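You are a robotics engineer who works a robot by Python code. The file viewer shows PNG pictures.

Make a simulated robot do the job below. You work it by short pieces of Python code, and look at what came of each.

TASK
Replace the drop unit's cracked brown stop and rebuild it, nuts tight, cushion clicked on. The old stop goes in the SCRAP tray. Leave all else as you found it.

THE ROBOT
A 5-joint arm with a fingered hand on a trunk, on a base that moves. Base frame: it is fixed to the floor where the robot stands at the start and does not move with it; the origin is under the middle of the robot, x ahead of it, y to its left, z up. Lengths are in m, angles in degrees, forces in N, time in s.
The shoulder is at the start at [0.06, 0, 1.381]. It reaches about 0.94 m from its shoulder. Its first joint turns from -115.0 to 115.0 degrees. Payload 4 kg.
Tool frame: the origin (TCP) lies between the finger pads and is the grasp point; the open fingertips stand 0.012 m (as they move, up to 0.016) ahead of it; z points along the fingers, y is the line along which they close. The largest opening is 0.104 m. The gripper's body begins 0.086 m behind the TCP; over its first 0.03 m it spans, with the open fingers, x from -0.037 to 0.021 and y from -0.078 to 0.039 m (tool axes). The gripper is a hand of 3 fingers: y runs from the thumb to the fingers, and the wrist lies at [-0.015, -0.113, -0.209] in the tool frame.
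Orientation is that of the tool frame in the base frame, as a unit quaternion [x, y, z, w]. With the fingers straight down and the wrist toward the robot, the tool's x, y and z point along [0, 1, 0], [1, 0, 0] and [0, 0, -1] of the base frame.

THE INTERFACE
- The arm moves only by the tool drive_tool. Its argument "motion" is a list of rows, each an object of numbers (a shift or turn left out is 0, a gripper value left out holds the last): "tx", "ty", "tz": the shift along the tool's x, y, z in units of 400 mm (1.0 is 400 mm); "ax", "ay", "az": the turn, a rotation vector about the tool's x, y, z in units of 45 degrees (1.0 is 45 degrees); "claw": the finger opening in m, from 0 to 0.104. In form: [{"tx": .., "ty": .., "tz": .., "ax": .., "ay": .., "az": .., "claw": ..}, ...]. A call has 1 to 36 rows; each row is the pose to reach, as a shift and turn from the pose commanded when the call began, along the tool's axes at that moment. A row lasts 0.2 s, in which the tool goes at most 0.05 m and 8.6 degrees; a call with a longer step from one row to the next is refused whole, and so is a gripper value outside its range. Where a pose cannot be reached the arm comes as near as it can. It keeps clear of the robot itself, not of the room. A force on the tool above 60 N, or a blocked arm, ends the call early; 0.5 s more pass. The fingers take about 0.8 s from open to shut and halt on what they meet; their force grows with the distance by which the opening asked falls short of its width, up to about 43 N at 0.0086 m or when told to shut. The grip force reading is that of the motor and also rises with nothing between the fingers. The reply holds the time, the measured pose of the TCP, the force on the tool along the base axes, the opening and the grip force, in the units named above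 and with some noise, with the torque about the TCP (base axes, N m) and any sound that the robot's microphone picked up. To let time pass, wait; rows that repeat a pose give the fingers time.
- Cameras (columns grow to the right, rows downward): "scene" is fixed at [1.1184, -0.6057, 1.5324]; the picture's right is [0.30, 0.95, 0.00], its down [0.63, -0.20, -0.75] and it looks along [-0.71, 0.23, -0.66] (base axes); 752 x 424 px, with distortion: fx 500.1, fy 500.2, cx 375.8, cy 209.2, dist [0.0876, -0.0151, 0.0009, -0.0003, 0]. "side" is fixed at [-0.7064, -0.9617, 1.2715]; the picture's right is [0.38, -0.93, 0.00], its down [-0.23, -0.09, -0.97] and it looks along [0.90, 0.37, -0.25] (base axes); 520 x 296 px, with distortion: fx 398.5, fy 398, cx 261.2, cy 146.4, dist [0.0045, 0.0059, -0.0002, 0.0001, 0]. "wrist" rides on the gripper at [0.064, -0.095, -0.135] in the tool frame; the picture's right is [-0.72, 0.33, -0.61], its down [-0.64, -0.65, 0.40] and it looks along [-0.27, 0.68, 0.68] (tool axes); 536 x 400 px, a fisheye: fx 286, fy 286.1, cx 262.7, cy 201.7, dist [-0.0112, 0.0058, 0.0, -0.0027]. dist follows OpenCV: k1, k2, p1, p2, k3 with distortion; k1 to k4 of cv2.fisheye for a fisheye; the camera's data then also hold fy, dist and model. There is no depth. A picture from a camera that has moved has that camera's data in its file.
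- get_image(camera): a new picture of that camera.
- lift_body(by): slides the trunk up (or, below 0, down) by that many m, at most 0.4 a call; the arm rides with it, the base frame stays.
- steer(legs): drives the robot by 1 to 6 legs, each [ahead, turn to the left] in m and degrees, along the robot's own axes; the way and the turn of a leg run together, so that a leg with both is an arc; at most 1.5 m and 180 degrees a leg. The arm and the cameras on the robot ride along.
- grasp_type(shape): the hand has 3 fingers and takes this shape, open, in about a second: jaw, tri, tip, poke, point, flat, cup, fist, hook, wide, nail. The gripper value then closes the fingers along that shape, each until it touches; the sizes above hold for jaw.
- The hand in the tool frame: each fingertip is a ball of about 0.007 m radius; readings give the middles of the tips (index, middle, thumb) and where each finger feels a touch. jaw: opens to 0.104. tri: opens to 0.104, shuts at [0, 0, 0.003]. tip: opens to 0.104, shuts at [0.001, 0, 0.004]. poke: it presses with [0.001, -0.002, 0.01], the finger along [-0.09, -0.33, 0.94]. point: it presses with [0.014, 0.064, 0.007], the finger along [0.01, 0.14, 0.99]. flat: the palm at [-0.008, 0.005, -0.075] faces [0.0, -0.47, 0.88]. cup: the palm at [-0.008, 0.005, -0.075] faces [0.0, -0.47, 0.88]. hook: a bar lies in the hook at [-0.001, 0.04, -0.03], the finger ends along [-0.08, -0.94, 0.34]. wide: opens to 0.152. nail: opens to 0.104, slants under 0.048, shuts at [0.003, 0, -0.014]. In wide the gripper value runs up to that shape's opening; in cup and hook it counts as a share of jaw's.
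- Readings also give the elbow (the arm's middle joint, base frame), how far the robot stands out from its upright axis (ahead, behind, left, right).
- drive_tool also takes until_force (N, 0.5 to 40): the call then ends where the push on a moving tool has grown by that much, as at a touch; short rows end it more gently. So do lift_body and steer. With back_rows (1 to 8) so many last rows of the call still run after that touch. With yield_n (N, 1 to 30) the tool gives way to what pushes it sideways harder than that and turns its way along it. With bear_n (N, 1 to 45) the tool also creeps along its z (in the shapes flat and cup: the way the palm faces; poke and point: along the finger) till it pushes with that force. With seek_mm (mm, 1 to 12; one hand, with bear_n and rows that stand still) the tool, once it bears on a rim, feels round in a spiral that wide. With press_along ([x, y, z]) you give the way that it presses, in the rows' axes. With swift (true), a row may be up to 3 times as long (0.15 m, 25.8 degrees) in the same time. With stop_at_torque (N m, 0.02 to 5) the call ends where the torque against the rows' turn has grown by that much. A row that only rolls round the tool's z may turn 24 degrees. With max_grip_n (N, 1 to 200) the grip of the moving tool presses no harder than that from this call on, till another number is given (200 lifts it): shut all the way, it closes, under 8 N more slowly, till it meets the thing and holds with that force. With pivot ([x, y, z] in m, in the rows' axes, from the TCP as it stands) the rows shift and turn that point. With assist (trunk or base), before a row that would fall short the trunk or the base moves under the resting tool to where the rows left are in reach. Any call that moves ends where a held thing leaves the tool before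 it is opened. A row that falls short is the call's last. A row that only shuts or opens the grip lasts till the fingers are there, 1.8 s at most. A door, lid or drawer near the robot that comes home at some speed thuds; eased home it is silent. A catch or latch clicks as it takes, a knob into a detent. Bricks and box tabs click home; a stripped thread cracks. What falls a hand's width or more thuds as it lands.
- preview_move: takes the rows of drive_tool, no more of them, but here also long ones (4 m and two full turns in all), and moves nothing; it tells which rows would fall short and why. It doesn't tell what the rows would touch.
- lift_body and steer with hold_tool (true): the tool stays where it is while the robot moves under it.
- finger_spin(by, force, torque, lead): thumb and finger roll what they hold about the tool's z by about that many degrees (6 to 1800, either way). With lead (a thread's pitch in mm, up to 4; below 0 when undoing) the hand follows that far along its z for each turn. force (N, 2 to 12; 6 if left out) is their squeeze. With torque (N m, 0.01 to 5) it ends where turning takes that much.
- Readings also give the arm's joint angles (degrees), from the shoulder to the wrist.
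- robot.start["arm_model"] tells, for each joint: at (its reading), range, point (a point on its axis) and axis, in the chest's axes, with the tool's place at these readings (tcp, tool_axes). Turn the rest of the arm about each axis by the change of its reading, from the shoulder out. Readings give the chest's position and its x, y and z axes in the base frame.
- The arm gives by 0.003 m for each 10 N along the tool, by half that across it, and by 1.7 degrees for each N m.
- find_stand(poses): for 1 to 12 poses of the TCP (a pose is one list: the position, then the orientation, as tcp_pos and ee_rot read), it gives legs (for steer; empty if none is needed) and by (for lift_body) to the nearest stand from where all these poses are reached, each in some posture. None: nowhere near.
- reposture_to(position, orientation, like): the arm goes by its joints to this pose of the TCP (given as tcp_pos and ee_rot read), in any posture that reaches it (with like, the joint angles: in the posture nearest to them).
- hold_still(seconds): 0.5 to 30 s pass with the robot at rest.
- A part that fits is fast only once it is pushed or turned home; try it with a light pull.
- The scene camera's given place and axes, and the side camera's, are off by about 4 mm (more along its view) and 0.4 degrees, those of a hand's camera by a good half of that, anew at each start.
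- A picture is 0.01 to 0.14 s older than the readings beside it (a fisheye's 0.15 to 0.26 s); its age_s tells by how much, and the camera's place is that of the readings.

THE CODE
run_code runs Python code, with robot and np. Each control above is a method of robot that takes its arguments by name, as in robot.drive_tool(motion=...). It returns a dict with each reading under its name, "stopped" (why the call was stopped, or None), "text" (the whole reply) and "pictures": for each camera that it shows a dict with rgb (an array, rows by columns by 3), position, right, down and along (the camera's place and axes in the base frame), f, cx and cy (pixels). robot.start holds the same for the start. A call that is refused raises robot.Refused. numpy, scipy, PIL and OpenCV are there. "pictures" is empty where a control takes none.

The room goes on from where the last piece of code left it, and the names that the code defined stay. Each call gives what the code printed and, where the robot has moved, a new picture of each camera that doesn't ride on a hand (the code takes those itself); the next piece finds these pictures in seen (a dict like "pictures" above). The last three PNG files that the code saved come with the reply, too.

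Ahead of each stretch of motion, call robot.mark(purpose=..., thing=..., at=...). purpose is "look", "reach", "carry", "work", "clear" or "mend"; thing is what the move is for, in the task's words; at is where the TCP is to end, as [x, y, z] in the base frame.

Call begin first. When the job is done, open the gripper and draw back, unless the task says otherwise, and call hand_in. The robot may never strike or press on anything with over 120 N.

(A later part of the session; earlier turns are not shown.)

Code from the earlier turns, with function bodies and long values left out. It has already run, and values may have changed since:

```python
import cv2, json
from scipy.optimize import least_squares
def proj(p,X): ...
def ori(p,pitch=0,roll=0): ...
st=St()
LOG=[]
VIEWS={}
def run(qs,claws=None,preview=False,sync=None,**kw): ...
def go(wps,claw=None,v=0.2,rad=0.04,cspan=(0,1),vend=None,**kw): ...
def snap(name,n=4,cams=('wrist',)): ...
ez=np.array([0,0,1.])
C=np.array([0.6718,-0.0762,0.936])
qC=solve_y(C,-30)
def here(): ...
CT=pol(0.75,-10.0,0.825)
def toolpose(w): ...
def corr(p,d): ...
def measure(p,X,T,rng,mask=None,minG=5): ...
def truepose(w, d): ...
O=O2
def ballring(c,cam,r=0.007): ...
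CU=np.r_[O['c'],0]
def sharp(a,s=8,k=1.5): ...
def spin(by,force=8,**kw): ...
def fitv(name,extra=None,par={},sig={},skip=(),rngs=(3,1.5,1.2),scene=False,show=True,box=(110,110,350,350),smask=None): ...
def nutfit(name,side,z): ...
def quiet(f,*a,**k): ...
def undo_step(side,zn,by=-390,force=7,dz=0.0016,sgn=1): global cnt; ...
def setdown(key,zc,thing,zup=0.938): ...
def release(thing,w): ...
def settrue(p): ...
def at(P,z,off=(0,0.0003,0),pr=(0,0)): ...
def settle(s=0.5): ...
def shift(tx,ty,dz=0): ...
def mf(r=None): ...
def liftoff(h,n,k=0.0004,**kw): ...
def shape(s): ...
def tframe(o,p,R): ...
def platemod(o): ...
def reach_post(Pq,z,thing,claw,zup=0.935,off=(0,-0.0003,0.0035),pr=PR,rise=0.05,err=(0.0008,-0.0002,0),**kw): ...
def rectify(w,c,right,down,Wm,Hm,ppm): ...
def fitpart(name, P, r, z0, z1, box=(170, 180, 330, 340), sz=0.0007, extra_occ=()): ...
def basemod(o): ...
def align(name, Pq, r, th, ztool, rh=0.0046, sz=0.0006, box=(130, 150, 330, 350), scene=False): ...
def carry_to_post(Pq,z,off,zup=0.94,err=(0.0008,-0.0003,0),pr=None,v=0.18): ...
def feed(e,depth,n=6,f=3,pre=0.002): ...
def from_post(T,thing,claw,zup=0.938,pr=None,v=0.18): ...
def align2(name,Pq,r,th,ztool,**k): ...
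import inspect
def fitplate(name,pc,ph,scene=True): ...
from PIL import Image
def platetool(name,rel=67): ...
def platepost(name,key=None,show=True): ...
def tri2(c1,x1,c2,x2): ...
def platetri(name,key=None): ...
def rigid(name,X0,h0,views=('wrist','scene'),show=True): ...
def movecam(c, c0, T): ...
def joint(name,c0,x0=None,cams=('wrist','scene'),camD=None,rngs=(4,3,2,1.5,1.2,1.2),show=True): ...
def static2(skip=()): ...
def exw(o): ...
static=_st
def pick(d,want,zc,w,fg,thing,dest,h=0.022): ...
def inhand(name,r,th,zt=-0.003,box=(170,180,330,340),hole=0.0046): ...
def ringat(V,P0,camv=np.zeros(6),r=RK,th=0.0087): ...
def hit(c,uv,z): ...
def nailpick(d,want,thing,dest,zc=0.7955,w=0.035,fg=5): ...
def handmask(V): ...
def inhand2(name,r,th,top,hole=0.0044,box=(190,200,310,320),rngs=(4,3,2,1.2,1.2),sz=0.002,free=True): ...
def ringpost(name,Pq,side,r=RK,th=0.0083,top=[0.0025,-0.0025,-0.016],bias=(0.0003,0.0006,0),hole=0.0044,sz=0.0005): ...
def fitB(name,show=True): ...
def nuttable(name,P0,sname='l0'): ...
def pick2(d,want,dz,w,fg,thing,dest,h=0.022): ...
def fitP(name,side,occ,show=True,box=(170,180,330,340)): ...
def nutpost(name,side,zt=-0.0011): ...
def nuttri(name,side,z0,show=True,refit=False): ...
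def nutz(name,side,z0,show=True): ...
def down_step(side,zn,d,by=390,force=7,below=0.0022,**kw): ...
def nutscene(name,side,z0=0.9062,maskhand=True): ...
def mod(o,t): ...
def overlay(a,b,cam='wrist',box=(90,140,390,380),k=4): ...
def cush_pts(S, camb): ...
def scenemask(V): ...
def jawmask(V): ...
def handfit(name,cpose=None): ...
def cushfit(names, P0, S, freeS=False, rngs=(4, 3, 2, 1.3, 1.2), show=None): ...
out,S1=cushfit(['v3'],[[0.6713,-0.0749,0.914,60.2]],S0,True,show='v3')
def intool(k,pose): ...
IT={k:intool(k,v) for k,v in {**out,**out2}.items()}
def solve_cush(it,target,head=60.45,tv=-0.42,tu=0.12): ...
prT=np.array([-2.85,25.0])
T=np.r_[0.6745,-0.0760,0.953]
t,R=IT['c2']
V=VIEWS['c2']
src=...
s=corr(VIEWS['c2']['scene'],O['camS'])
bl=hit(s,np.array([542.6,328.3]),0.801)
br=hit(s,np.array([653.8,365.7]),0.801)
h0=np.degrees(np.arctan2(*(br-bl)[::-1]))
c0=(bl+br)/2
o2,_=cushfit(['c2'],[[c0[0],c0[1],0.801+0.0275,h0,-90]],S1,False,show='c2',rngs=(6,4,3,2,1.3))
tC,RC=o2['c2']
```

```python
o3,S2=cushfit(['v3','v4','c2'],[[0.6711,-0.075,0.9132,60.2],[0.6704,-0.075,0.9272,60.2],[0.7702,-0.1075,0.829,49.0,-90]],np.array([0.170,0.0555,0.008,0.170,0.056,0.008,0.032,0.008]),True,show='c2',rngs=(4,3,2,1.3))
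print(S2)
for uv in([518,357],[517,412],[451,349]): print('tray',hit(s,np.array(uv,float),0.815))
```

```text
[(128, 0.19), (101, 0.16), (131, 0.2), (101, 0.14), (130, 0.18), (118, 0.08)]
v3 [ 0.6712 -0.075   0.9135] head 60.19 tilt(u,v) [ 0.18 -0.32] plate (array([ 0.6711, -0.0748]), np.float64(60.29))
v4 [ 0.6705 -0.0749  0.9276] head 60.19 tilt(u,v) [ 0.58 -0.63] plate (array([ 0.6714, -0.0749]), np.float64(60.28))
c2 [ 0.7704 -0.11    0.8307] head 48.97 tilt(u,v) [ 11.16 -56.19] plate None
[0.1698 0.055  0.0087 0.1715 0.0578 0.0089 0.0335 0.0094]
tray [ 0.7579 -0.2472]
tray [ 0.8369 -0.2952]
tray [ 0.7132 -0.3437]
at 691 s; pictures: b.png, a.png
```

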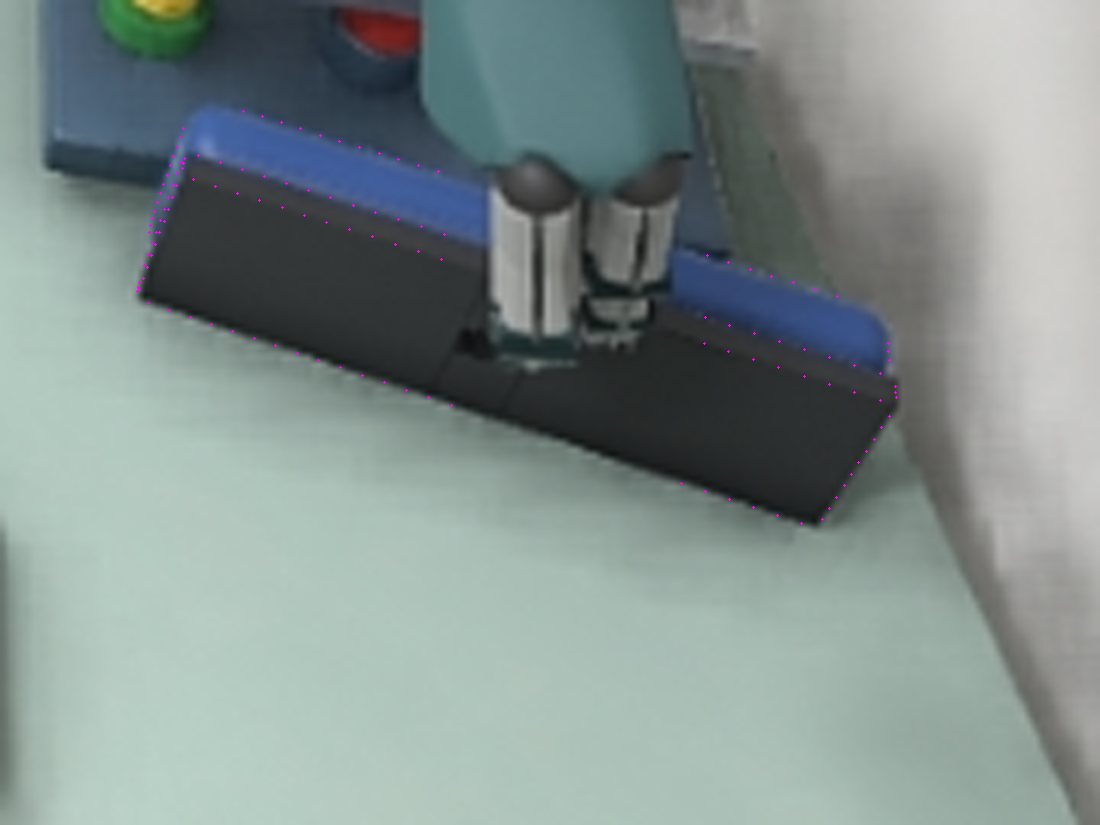

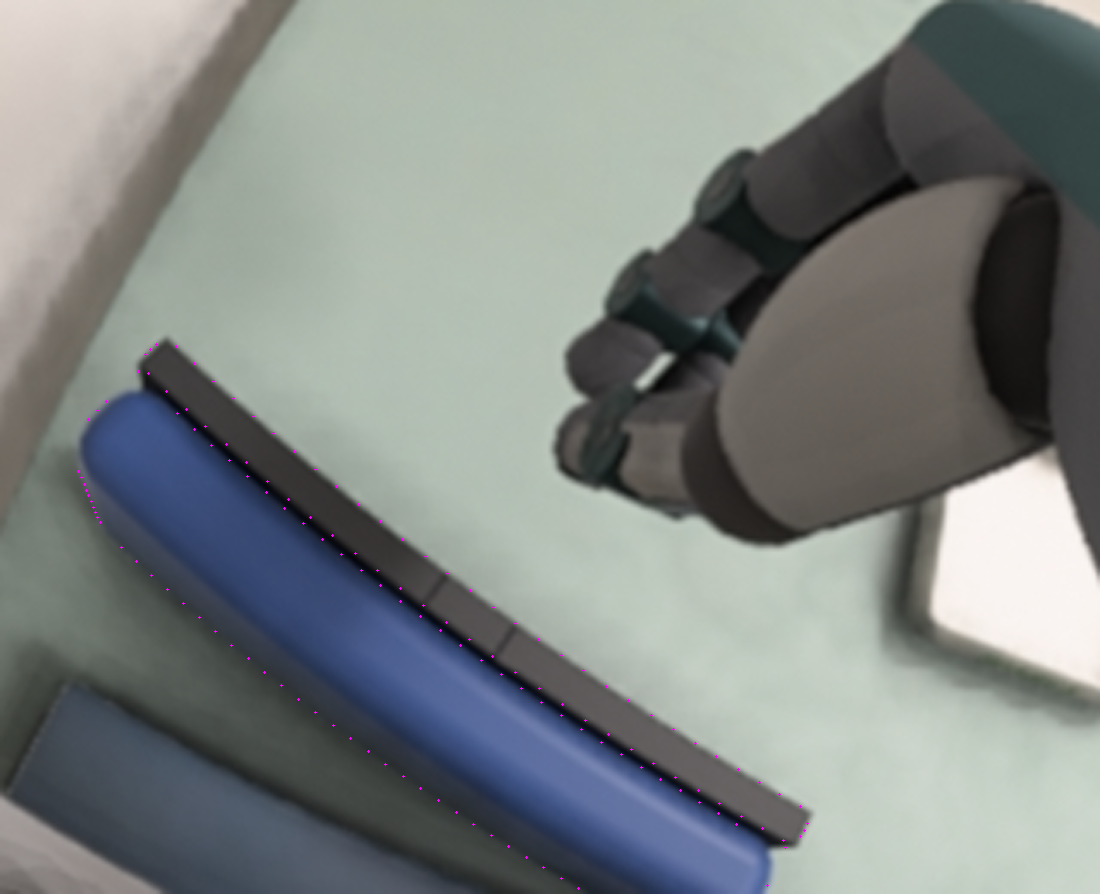

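```python
REF=o3['v3']; tC,RC=o3['c2']; print(RC.as_matrix().round(3))
uC=np.r_[np.cos(np.radians(48.97)),np.sin(np.radians(48.97)),0]; nC=np.r_[uC[1],-uC[0],0]; OC=np.r_[tC[:2],0.8015]
prK=np.array([7.0,26.0])
def balls(w): return np.array([[0.006,w/2+0.007,0.004],[-0.011,w/2+0.007,0.004],[0,-w/2-0.008,0.003]])
def tcp_for(x,z,w,du=0.004,pr=prK):
    tgt=OC+nC*x+ez*z+uC*du; p=tgt.copy()
    for i in range(4): p=tgt-ori(p,*pr).apply(balls(w)[0])
    return p
def sd(P,th):
    e1=np.array([np.sin(th),np.cos(th)]); e2=np.array([-np.cos(th),np.sin(th)]); a,b=P@e1,P@e2
    def rb(c,h,r): q=np.abs(np.array([a,b])-c)-(np.array(h)-r); return np.linalg.norm(np.maximum(q,0))+min(q.max(),0)-r
    return min(rb([0.0275,0.0044],[0.0275,0.0044],0),rb([0.0275,0.021],[0.029,0.0125],0.008))
path=[(0.0125,0.035,0.046),(0.019,0.035,0.046),(0.026,0.035,0.046),(0.033,0.035,0.046),(0.039,0.034,0.046),(0.042,0.030,0.052),(0.046,0.025,0.060),(0.050,0.020,0.066),(0.054,0.0165,0.070),(0.058,0.015,0.072),(0.063,0.015,0.074),(0.070,0.015,0.076)]
for x,z,w in path:
    p=tcp_for(x,z,w); Bw=p+ori(p,*prK).apply(balls(w))-OC; B2=np.c_[Bw@nC,Bw[:,2]]; th=np.radians(np.arange(0,90.5,1))
    okT=[t for t in th if sd(B2[2],t)>0.008]; okF=[t for t in th if min(sd(B2[0],t),sd(B2[1],t))>0.007]
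    lo=np.degrees(min([t for t in th if all(sd(B2[2],q)>0.008 for q in th[th>=t][:25])])); bad=[t for t in th if min(sd(B2[0],t),sd(B2[1],t))<=0.007]
    thw=p+ori(p,*prK).apply(balls(w)[2]); print((B2*1000).round(0).tolist(),'th min %.0f'%lo,'max',np.degrees(min(bad)).round() if bad else 90,'thumb off base %.3f'%((thw-CU)@np.array([0.868,-0.497,0])-0.0483),'u',(Bw@uC*1000).round(0))
run([np.r_[tcp_for(x,z,w),prK] for x,z,w in path],preview=True)
```

```text
[[ 0.656  0.011 -0.754]
 [ 0.754 -0.007  0.656]
 [ 0.002 -1.    -0.012]]
[[13.0, 35.0], [15.0, 31.0], [-46.0, 45.0]] th min 0 max 9.0 thumb off base 0.008 u [  4. -12. -12.]
[[19.0, 35.0], [21.0, 31.0], [-40.0, 45.0]] th min 3 max 19.0 thumb off base 0.014 u [  4. -12. -11.]
[[26.0, 35.0], [28.0, 31.0], [-33.0, 45.0]] th min 13 max 28.0 thumb off base 0.021 u [  4. -12. -11.]
[[33.0, 35.0], [35.0, 31.0], [-26.0, 45.0]] th min 24 max 35.0 thumb off base 0.028 u [  4. -12. -11.]
[[39.0, 34.0], [41.0, 30.0], [-20.0, 44.0]] th min 36 max 42.0 thumb off base 0.034 u [  4. -12. -11.]
[[42.0, 30.0], [44.0, 26.0], [-23.0, 41.0]] th min 35 max 47.0 thumb off base 0.031 u [  4. -12. -11.]
[[46.0, 25.0], [48.0, 21.0], [-26.0, 37.0]] th min 31 max 54.0 thumb off base 0.027 u [  4. -12. -13.]
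[[50.0, 20.0], [52.0, 16.0], [-28.0, 33.0]] th min 33 max 61.0 thumb off base 0.025 u [  4. -12. -13.]
[[54.0, 16.0], [56.0, 13.0], [-28.0, 30.0]] th min 43 max 66.0 thumb off base 0.025 u [  4. -12. -14.]
[[58.0, 15.0], [60.0, 11.0], [-26.0, 29.0]] th min 51 max 71.0 thumb off base 0.027 u [  4. -13. -14.]
[[63.0, 15.0], [65.0, 11.0], [-23.0, 29.0]] th min 59 max 89.0 thumb off base 0.030 u [  4. -13. -14.]
[[70.0, 15.0], [72.0, 11.0], [-18.0, 29.0]] th min 70 max 90 thumb off base 0.034 u [  4. -13. -14.]
12 every row is in reach
fingertips at the last pose, as now bent (base frame): [[0.793, -0.131, 0.822], [0.783, -0.144, 0.818], [0.781, -0.13, 0.823]]
at 691 s; pictures: scene, side
```

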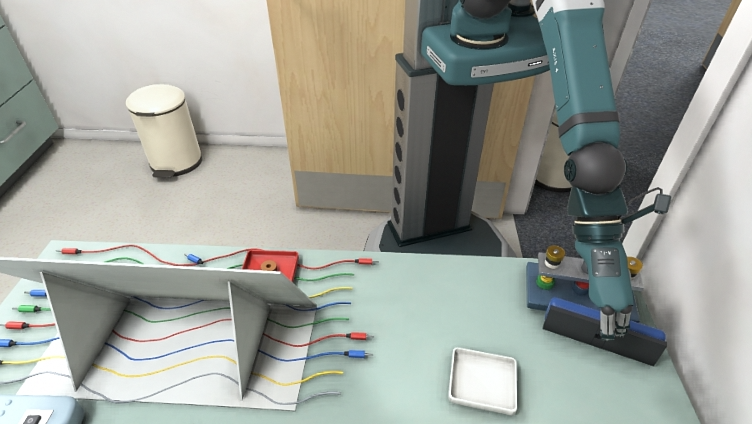

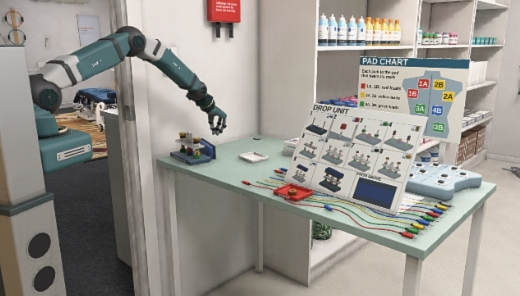

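```python
T=tcp_for(0.0128,0.073,0.047); print(T-st.p)
robot.mark(purpose='mend',thing='cushion',at=tcp_for(0.07,0.015,0.076).tolist())
go([(T,prK)],v=0.08,claw=0.047,cspan=(0,0.6),max_grip_n=20)
settle(); snap('c3',4,cams=('wrist','scene','side'))
def handtrue(name):
    V=VIEWS[name]; w=V['wrist']; p,R=toolpose(w); p0,o0=static()
    return p,R
def cam_by_cushion(name,pose,S):
    V=VIEWS[name]; w=V['wrist']; t,R=pose; mk=jawmask(V); sg=np.r_[[.0015]*3,[.002]*3]; x=np.zeros(6)
    for rng in(4,3,2,1.3):
        c=corr(w,O['camW']+x*sg); X,T_,ok=cush_pts(S,R.inv().apply(c['position']-t)); X=t+R.apply(X); U,N,o2,g=measure(c,X,R.apply(T_),rng,mk); ok&=o2; wt=np.minimum(1,g[ok]/15)
        def res(x):
            e=((proj(corr(w,O['camW']+x*sg),X[ok])-U[ok])*N[ok]).sum(1); return np.r_[wt*np.sign(e)*np.sqrt(np.log1p((e/.4)**2))*.6,x]
        x=least_squares(res,x,max_nfev=12).x
    c=corr(w,O['camW']+x*sg); p,Rt=truepose(w,x*sg); box=(70,140,390,400); k=1100/320; im=cv2.resize(np.clip(c['rgb'],0,255).astype(np.uint8)[box[1]:box[3],box[0]:box[2]],None,fx=k,fy=k,interpolation=cv2.INTER_CUBIC)
    for u in proj(c,X[ok]): cv2.circle(im,(int((u[0]+.5-box[0])*k),int((u[1]+.5-box[1])*k)),1,(255,0,255),-1)
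    Image.fromarray(im).save('a.png'); print(ok.sum(),'true',p,'true-cmd',((p-st.p)*1000).round(1)); return p,Rt
p,Rt=cam_by_cushion('c3',(tC,RC),S2); Bw=p+Rt.apply(np.array(VIEWS['c3']['r']['fingertips']))-OC; print((np.c_[Bw@nC,Bw[:,2],Bw@uC]*1000).round(1))
Image.fromarray(cv2.resize(np.clip(VIEWS['c3']['side']['rgb'],0,255).astype(np.uint8)[105:180,160:275],None,fx=10,fy=10,interpolation=cv2.INTER_CUBIC)).save('c.png')
```

```text
[-0.042   0.0245 -0.0176]
t 692.2 tcp [ 0.7542 -0.1038  0.8815] d(mm) [ 0.3  1.7 -0.5] dR [ 0.1 -0.4 -0.4] F [0.3, 0.3, 0.6] T [-0.02, 0.0, 0.0] w 0.0468 g 0.0 stop None
    fingertips: [[0.0061, 0.0297, 0.0043], [-0.0111, 0.03, 0.0038], [0.0007, -0.0324, 0.003]]
    joints allow a turn about the tool's z of: [0.0, 0.0]
t 692.7 tcp [ 0.7544 -0.1038  0.8813] d(mm) [ 0.5  1.7 -0.7] dR [ 0.2 -0.3 -0.4] F [0.3, 0.5, -0.9] T [0.01, -0.04, 0.02] w 0.047 g 0.0 stop None
    mean force: [-0.2, 0.26, 0.32]
    fingertips: [[0.0061, 0.0297, 0.0043], [-0.0111, 0.03, 0.0038], [0.0007, -0.0324, 0.003]]
95 true [ 0.7542 -0.1044  0.8819] true-cmd [ 0.3  1.  -0.1]
[[ 11.6  72.8   4.8]
 [ 13.9  69.4 -11.9]
 [-48.1  82.8 -10.1]]
at 693 s; pictures: scene, side, a.png, c.png
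```

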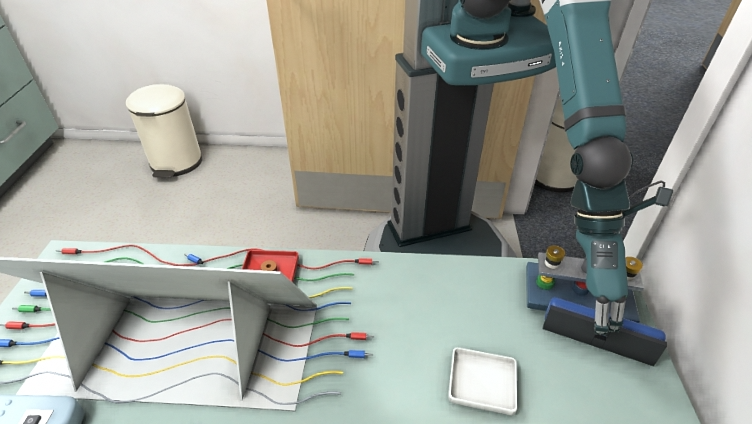

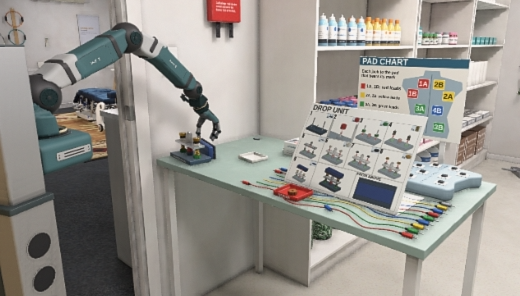

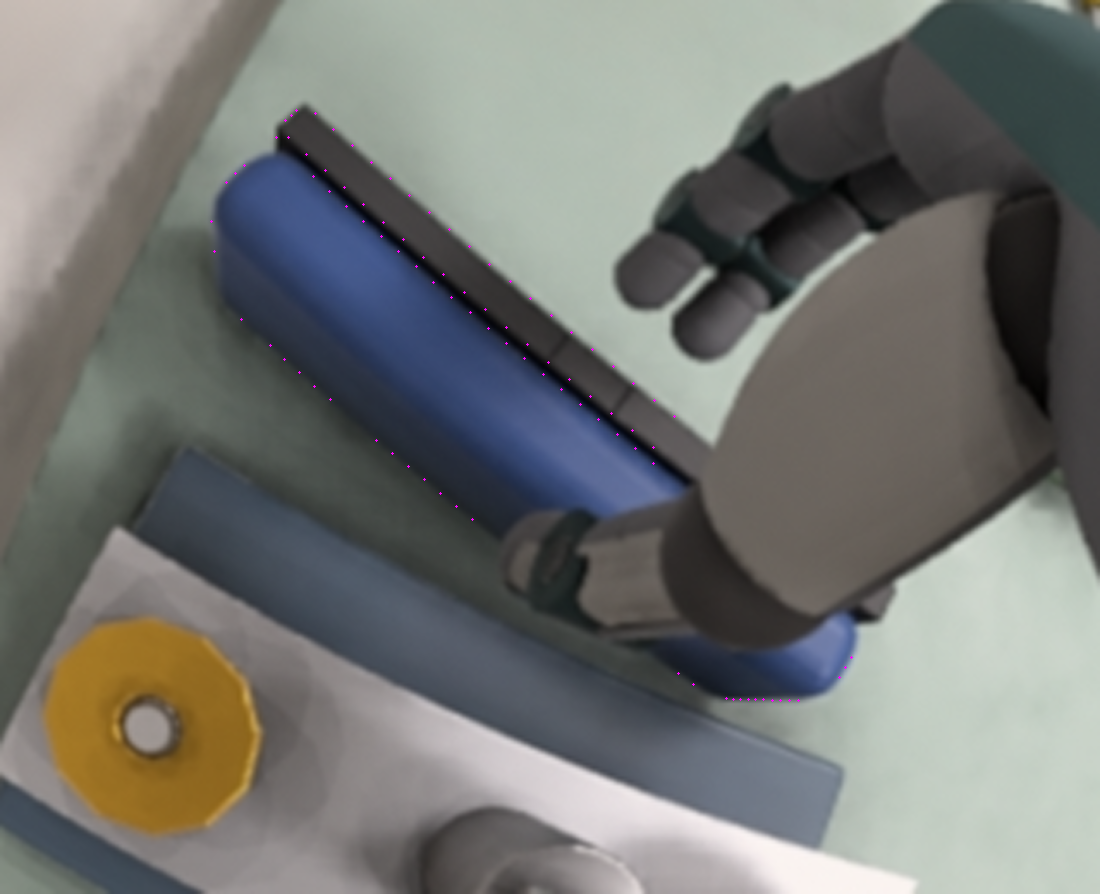

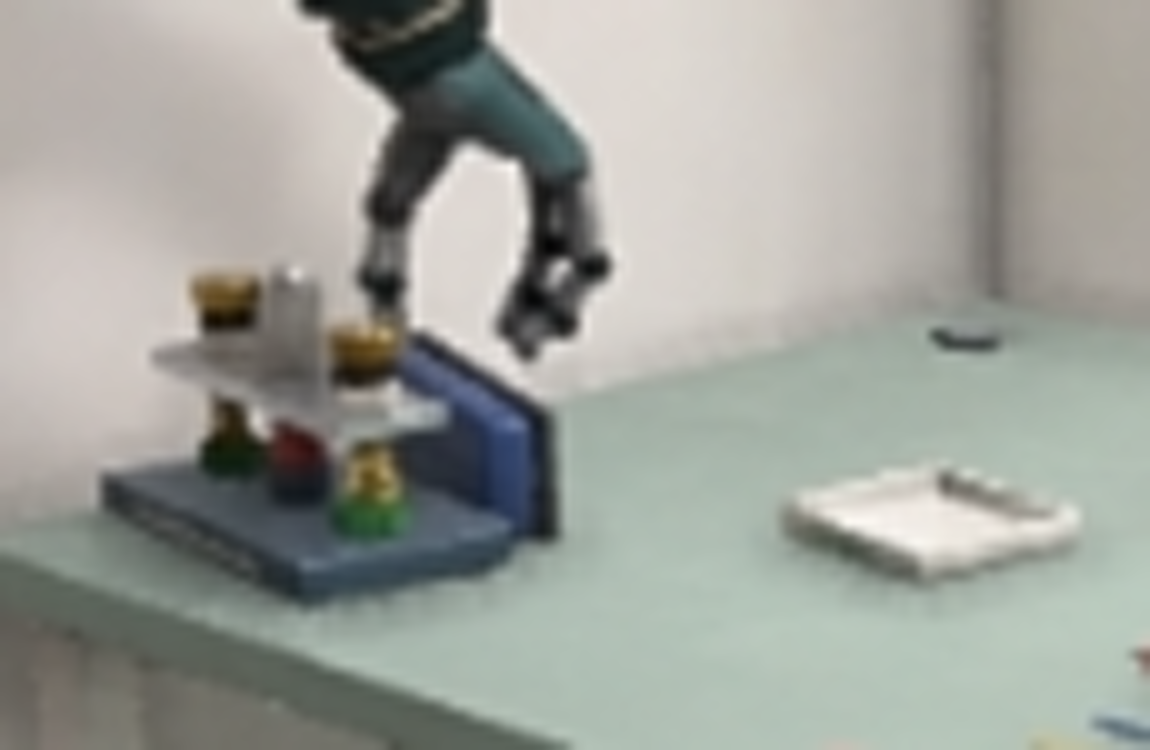

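```python
def pose2(Th,Ix,du=0.004):
    def f(x):
        R=ori(x[:3],x[3],26.); Bw=x[:3]+R.apply(balls(x[4]))-OC
        return np.r_[Bw[0]@nC-Ix[0],Bw[0,2]-Ix[1],Bw[2]@nC-Th[0],Bw[2,2]-Th[1],Bw[0]@uC-du]*1000
    x=least_squares(f,np.r_[st.p,7,0.046],x_scale=[.001]*3+[1,.001]).x; return np.r_[x[:4],26.],x[4]
E=lambda th:(np.array([np.sin(np.radians(th)),np.cos(np.radians(th))]),np.array([-np.cos(np.radians(th)),np.sin(np.radians(th))]))
push=[]
for th,s_,sf,gt,gf in[(0,.043,.034,.0465,.012),(0,.044,.035,.0415,.015),(7,.044,.041,.0415,.014),(14,.042,.045,.0415,.013),(21,.040,.048,.0415,.012),(28,.037,.049,.0415,.0115),(34,.035,.050,.0415,.011),(39,.034,.050,.0415,.011)]:
    e1,e2=E(th); q,w=pose2(s_*e1+gt*e2,sf*e1-gf*e2); push.append((q,w)); print(th,q.round(4),round(w,4))
low=[]
for x,z,w,pt in[(0.045,0.027,0.048,19),(0.049,0.022,0.056,16),(0.053,0.018,0.064,13),(0.058,0.0155,0.070,10),(0.063,0.015,0.074,8),(0.067,0.015,0.076,7),(0.071,0.015,0.076,7)]:
    pr=np.array([pt,26.]); low.append((np.r_[tcp_for(x,z,w,pr=pr),pr],w))
run([q for q,w in push+low],preview=True)
```

```text
0 [ 0.7537 -0.1052  0.8426  6.4749 26.    ] 0.0459
0 [ 0.7569 -0.1076  0.8436  6.7936 26.    ] 0.0439
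7 [ 0.7607 -0.1106  0.848   7.8527 26.    ] 0.0422
14 [ 0.7647 -0.1138  0.8498  8.622  26.    ] 0.0411
21 [ 0.7689 -0.1172  0.8505 10.2864 26.    ] 0.0405
28 [ 0.7729 -0.1203  0.8492 13.0665 26.    ] 0.0406
34 [ 0.7764 -0.1228  0.8479 15.9275 26.    ] 0.0408
39 [ 0.7794 -0.1249  0.8464 20.0169 26.    ] 0.0409
15 every row is in reach
fingertips at the last pose, as now bent (base frame): [[0.814, -0.145, 0.818], [0.804, -0.158, 0.814], [0.76, -0.116, 0.828]]
at 693 s; pictures: scene, side
```

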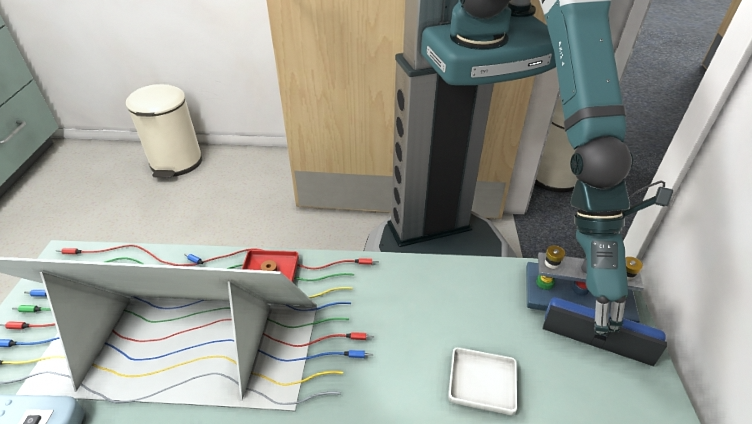

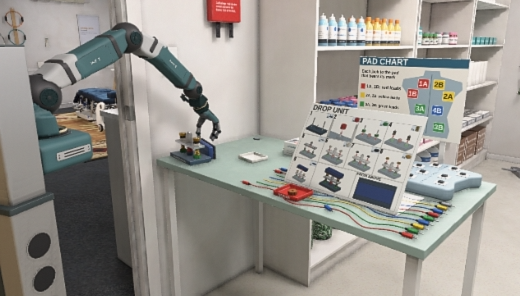

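```python
offn=np.r_[nC*0.001,0,0]
q0=here(); q1=push[0][0]+offn
qs=[q0+(q1-q0)*f for f in(0.25,0.6,0.88,1)]+[q+offn for q,w in push[1:]]
r=run(qs,[0.047]*4+[0.042]*(len(push)-1),until_force=6)
settle(); snap('c4',4,cams=('wrist','scene','side'))
def views3(n):
    V=VIEWS[n]
    Image.fromarray(cv2.resize(np.clip(V['wrist']['rgb'],0,255).astype(np.uint8)[120:400,60:400],None,fx=3,fy=3,interpolation=cv2.INTER_CUBIC)).save('a.png')
    Image.fromarray(cv2.resize(np.clip(V['scene']['rgb'],0,255).astype(np.uint8)[250:410,510:700],None,fx=5.5,fy=5.5,interpolation=cv2.INTER_CUBIC)).save('b.png')
    Image.fromarray(cv2.resize(np.clip(V['side']['rgb'],0,255).astype(np.uint8)[105:180,160:275],None,fx=9,fy=9,interpolation=cv2.INTER_CUBIC)).save('c.png')
views3('c4')
```

```text
t 696.3 tcp [ 0.7806 -0.1264  0.8467] d(mm) [ 0.5 -0.9  0.3] dR [ 0.1  0.1 -0.1] F [0.5, -0.3, -0.3] T [0.01, -0.01, 0.04] w 0.0424 g 0.0 stop None
    fingertips: [[0.0065, 0.0289, 0.0041], [-0.0113, 0.028, 0.0043], [0.0005, -0.0289, 0.003]]
    joints allow a turn about the tool's z of: [0.0, 0.0]
t 696.9 tcp [ 0.781  -0.1263  0.8464] d(mm) [ 0.9 -0.8  0. ] dR [ 0.  -0.  -0.2] F [0.0, -0.6, 0.2] T [-0.02, 0.01, 0.03] w 0.0424 g 0.1 stop None
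    mean force: [-0.47, -0.01, -0.02]
    fingertips: [[0.0065, 0.0289, 0.0041], [-0.0113, 0.028, 0.0043], [0.0005, -0.0289, 0.003]]
at 697 s; pictures: scene, side, a.png, b.png, c.png
```

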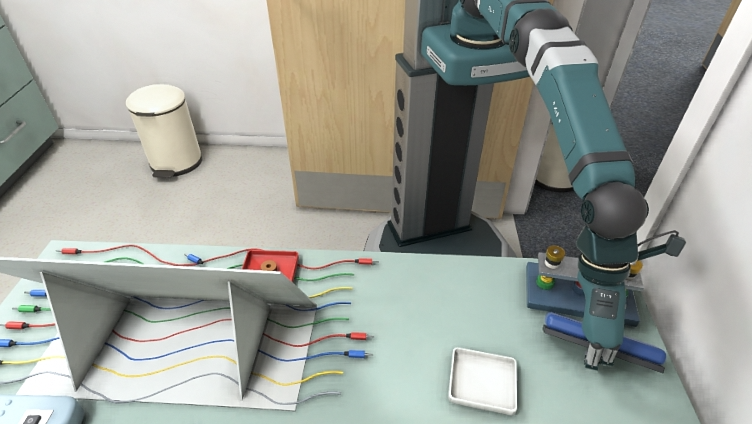

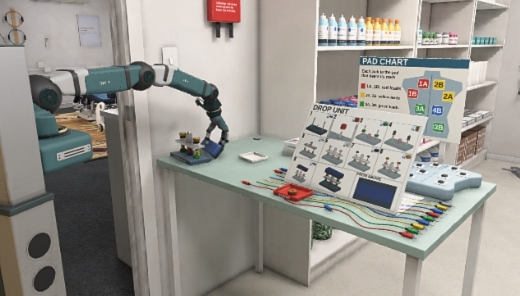

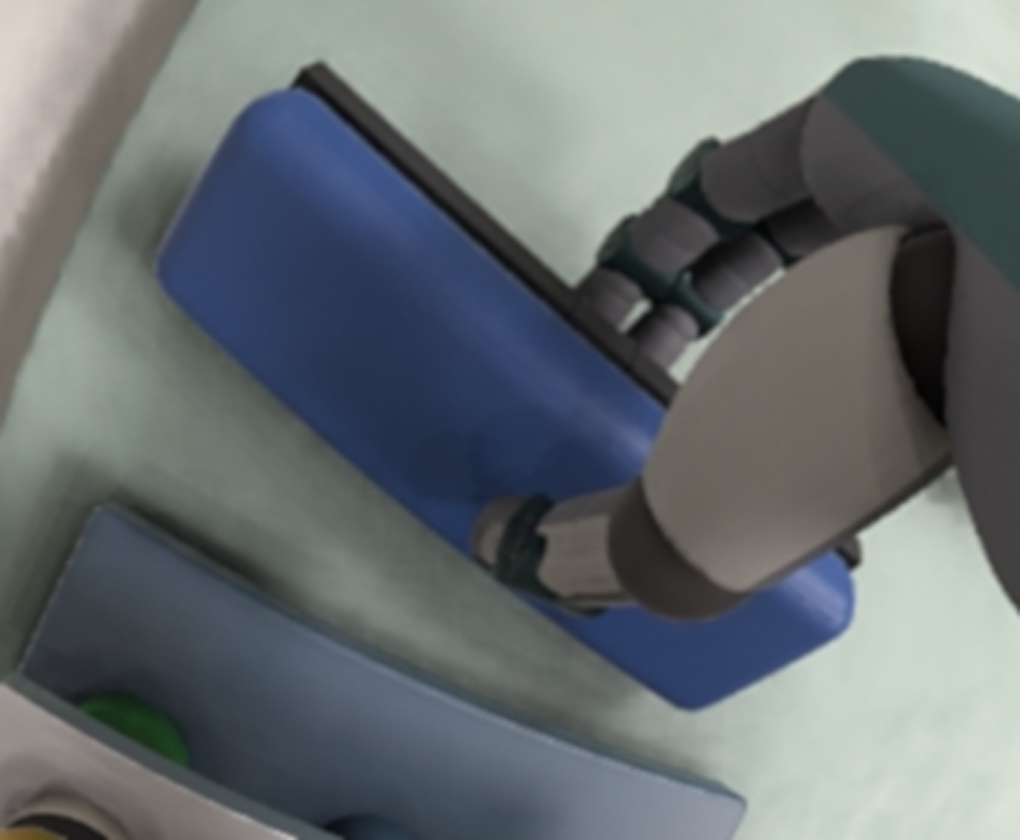

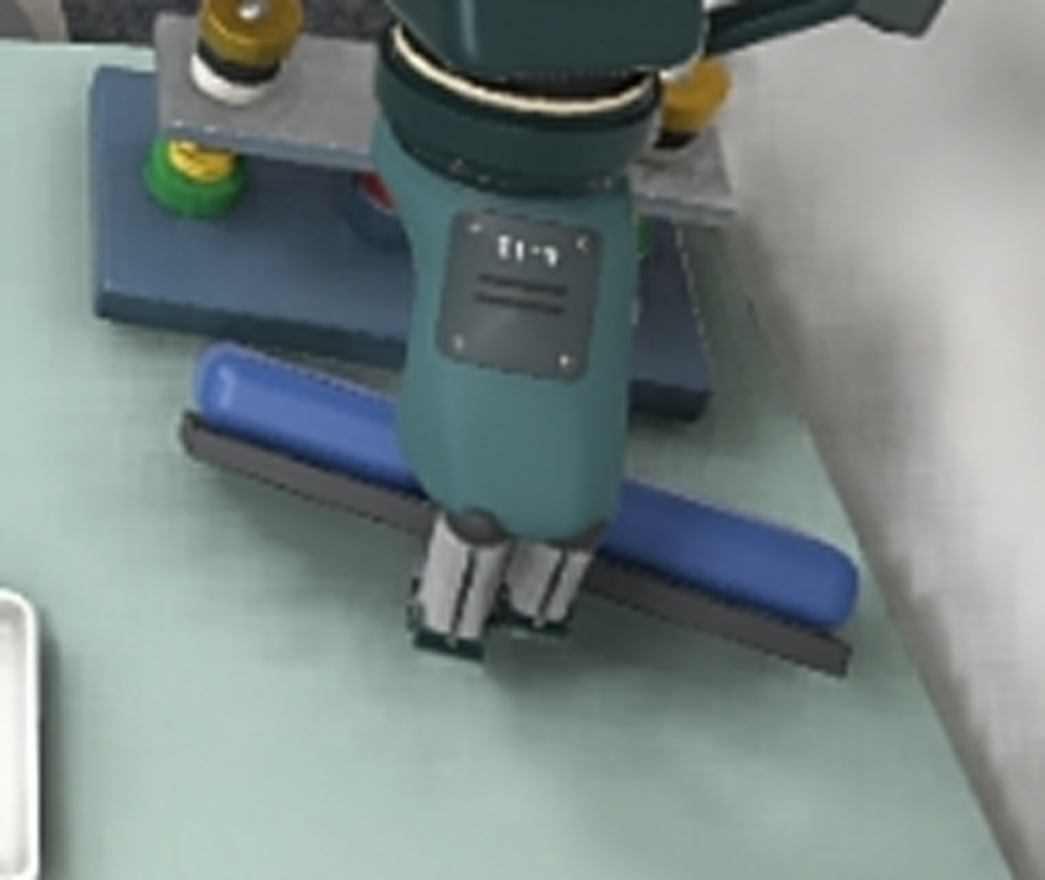

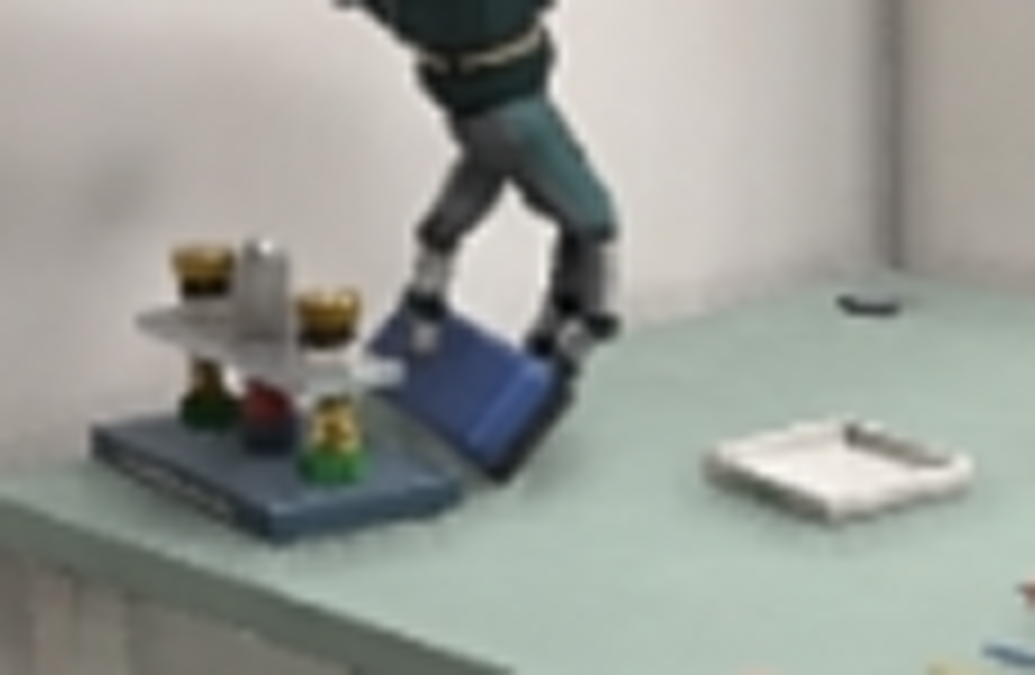

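```python
r=run([q for q,w in low],[w for q,w in low],until_force=6)
settle(); snap('c5',4,cams=('wrist','scene','side')); views3('c5')
```

```text
t 698.8 tcp [ 0.787  -0.1346  0.8253] d(mm) [ 0.8  0.3 -1. ] dR [ 0.3 -0.2 -0.4] F [-0.6, 0.1, -0.3] T [-0.01, -0.01, 0.03] w 0.0754 g 0.0 stop None
    fingertips: [[0.0061, 0.0456, 0.0037], [-0.0113, 0.0451, 0.0044], [-0.0011, -0.0463, 0.0024]]
    joints allow a turn about the tool's z of: [0.0, 0.0]
t 699.3 tcp [ 0.7869 -0.1349  0.8252] d(mm) [ 0.7 -0.  -1.1] dR [ 0.3 -0.2 -0.4] F [-0.5, -0.6, -0.1] T [-0.01, 0.02, -0.01] w 0.0754 g 0.1 stop None
    mean force: [-0.04, -0.33, -0.4]
    fingertips: [[0.0061, 0.0456, 0.0037], [-0.0113, 0.0451, 0.0044], [-0.0011, -0.0463, 0.0024]]
at 699 s; pictures: scene, side, a.png, b.png, c.png
```

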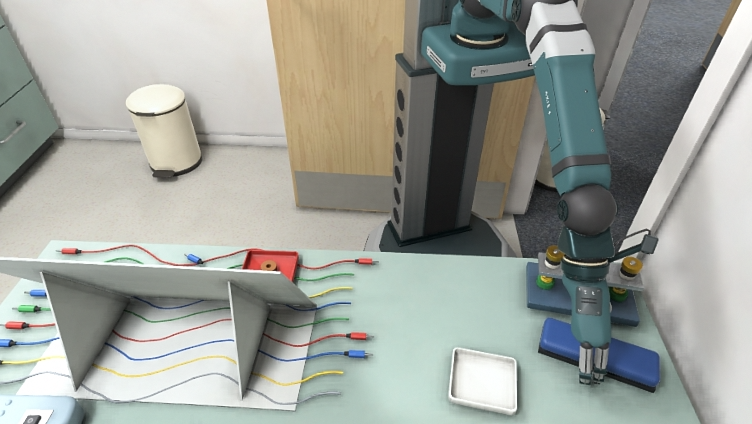

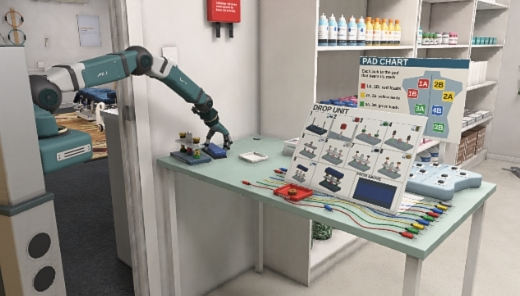

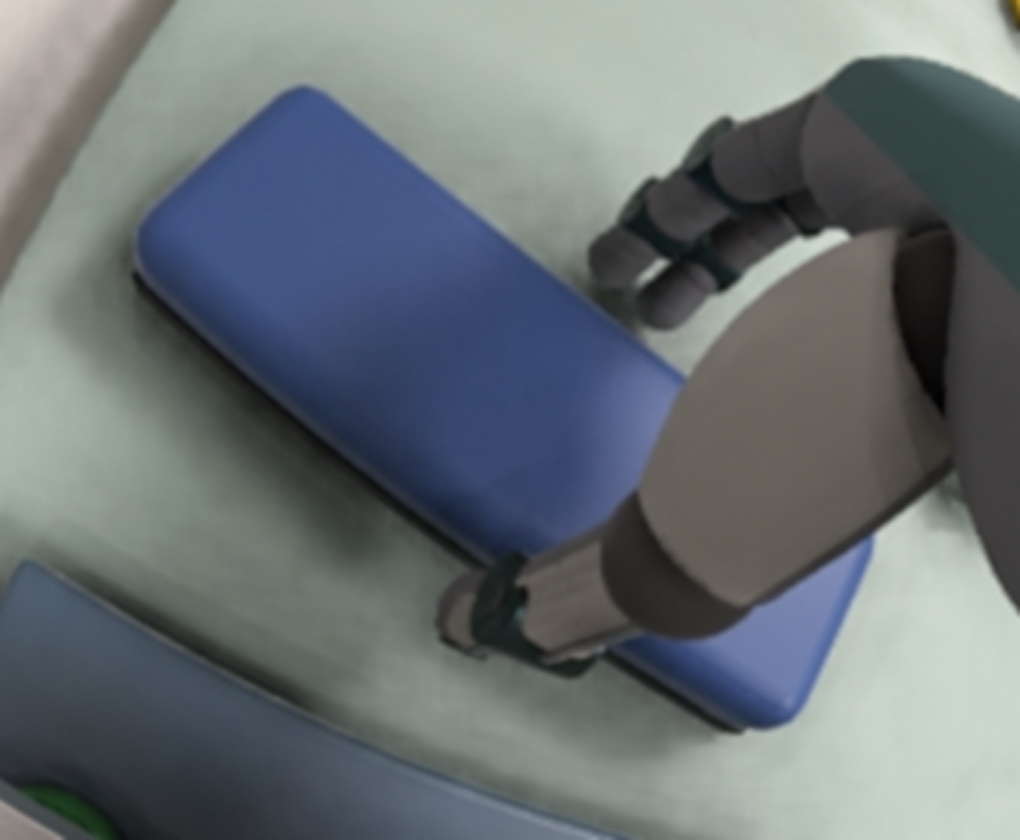

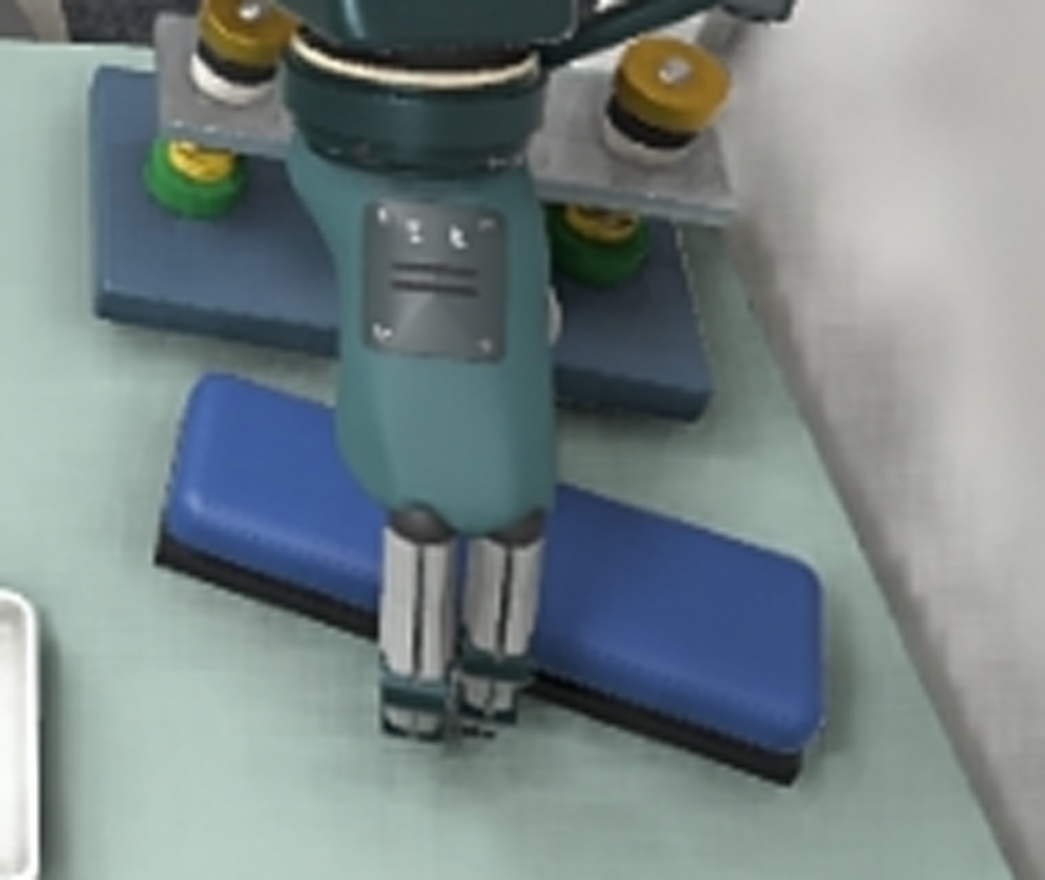

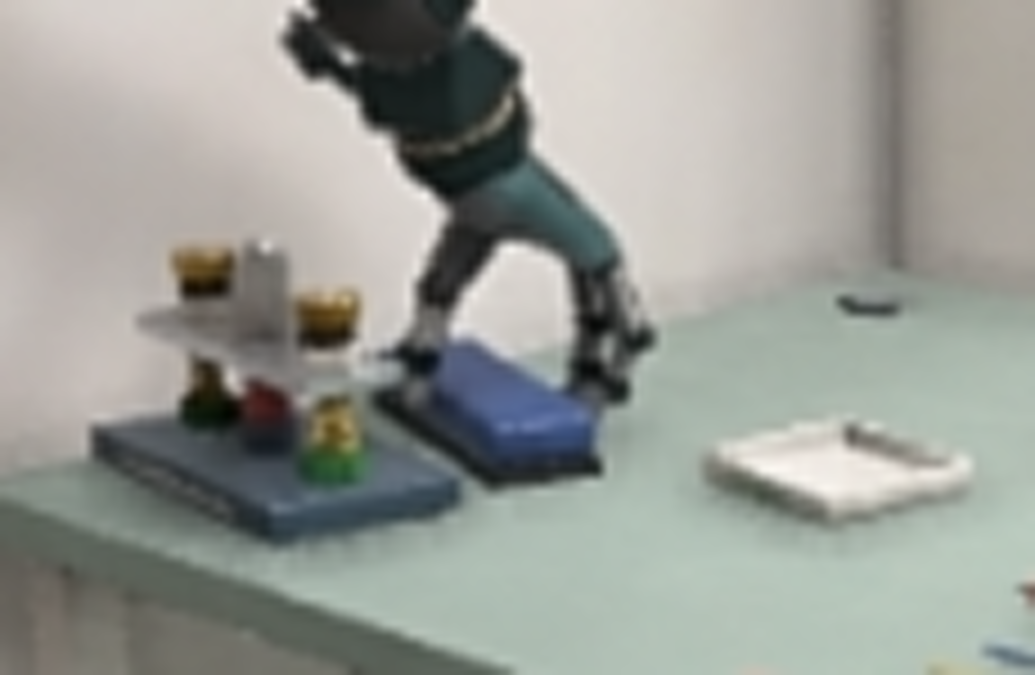

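```python
def cushtable(name,P0):
    o,_=cushfit([name],[P0],S2,False,show=name,rngs=(6,4,3,2,1.3)); t,R=o[name]; u=R.apply([1,0,0]); h=np.degrees(np.arctan2(u[1],u[0]))
    p,Rt=toolpose(VIEWS[name]['wrist']); Bw=R.inv().apply(p+Rt.apply(np.array(VIEWS[name]['r']['fingertips']))-t); print('tips in cushion frame',(Bw*1000).round(1).tolist()); return t,h
tC,hC=cushtable('c5',[0.7915,-0.128,0.8015,49.])
for k,p in(('old',CT),('new',np.r_[0.788,-0.124,0.82]),('unit',C)):
    x=ori(p,*qC).apply([1,0,0]); print(k,np.degrees(np.arctan2(x[1],x[0])))
```

```text
[(85, 0.25), (37, 0.28)]
c5 [ 0.7892 -0.1274  0.8001] head 50.34 tilt(u,v) [1.3  1.61] plate None
tips in cushion frame [[1.8, -46.2, 16.4], [-14.9, -46.7, 11.5], [-14.8, 43.7, 28.5]]
old 57.577102986582055
new 57.87631792940719
unit 59.99999999988315
at 699 s; pictures: b.png, a.png
```

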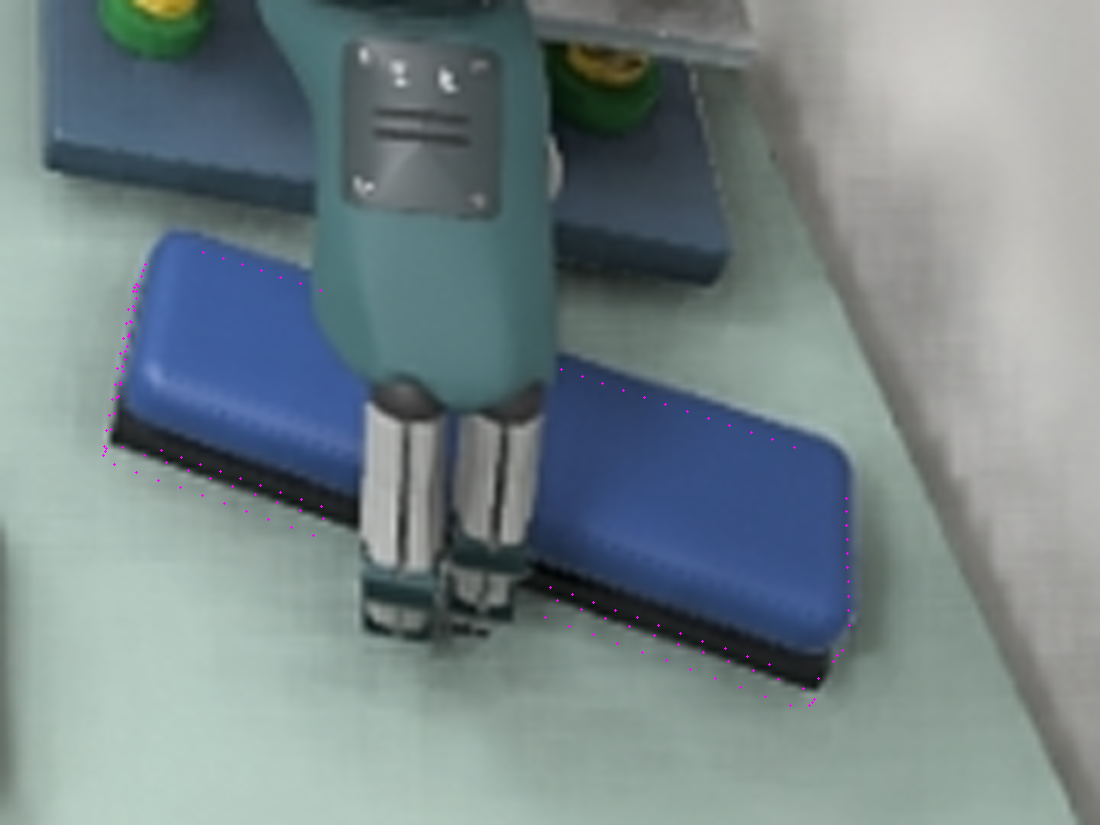

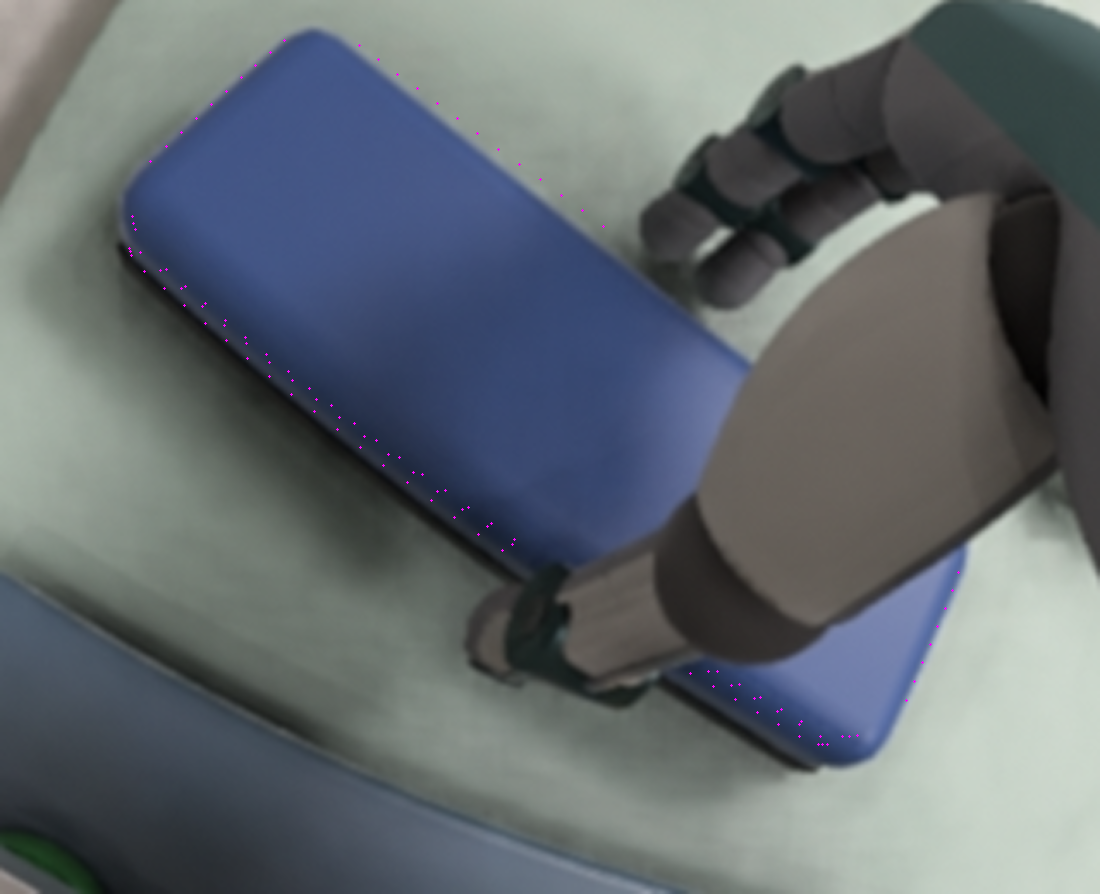

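```python
snap('c6',4,cams=('wrist','scene','side'))
t,h=cushtable('c6',[0.786,-0.124,0.8015,50]); print(t,h)
print(LOG[-1]['text'])
```

```text
[(119, 0.2), (104, 0.29)]
c6 [ 0.7857 -0.124   0.8018] head 49.02 tilt(u,v) [-0.04  0.86] plate None
tips in cushion frame [[3.0, -51.1, 14.4], [-13.8, -52.0, 9.9], [-15.2, 38.3, 27.7]]
[ 0.7857 -0.124   0.8018] 49.02038869472921
t: 699.3
tcp_pos: [0.7869, -0.1349, 0.8252]
ee_rot: [0.878, 0.457, 0.063, -0.125]
wrist_force: [-0.5, -0.6, -0.1]
mean force: [-0.04, -0.33, -0.4]
torque: [-0.01, 0.02, -0.01]
gripper_width: 0.0754
grasp_force: 0.1
shape: jaw
fingertips: [[0.0061, 0.0456, 0.0037], [-0.0113, 0.0451, 0.0044], [-0.0011, -0.0463, 0.0024]]
joint angles: [12.8, 69.7, 0.0, 56.1, 0.0, 24.1, 26.4]
elbow: [0.3851, -0.0719, 1.218]
trunk travel left (down, up): [-0.649, 0.341]
robot x, y, heading: [0.0004, 0.0051, 0.1]
stands out: [0.844, 0.286, 0.326, 0.326]
chest position: [-0.0, -0.0004, 1.1358]
chest axes: [[1.0, 0.0, -0.0001], [0.0, 1.0, 0.0], [0.0001, 0.0, 1.0]]
at 699 s; pictures: b.png, a.png
```

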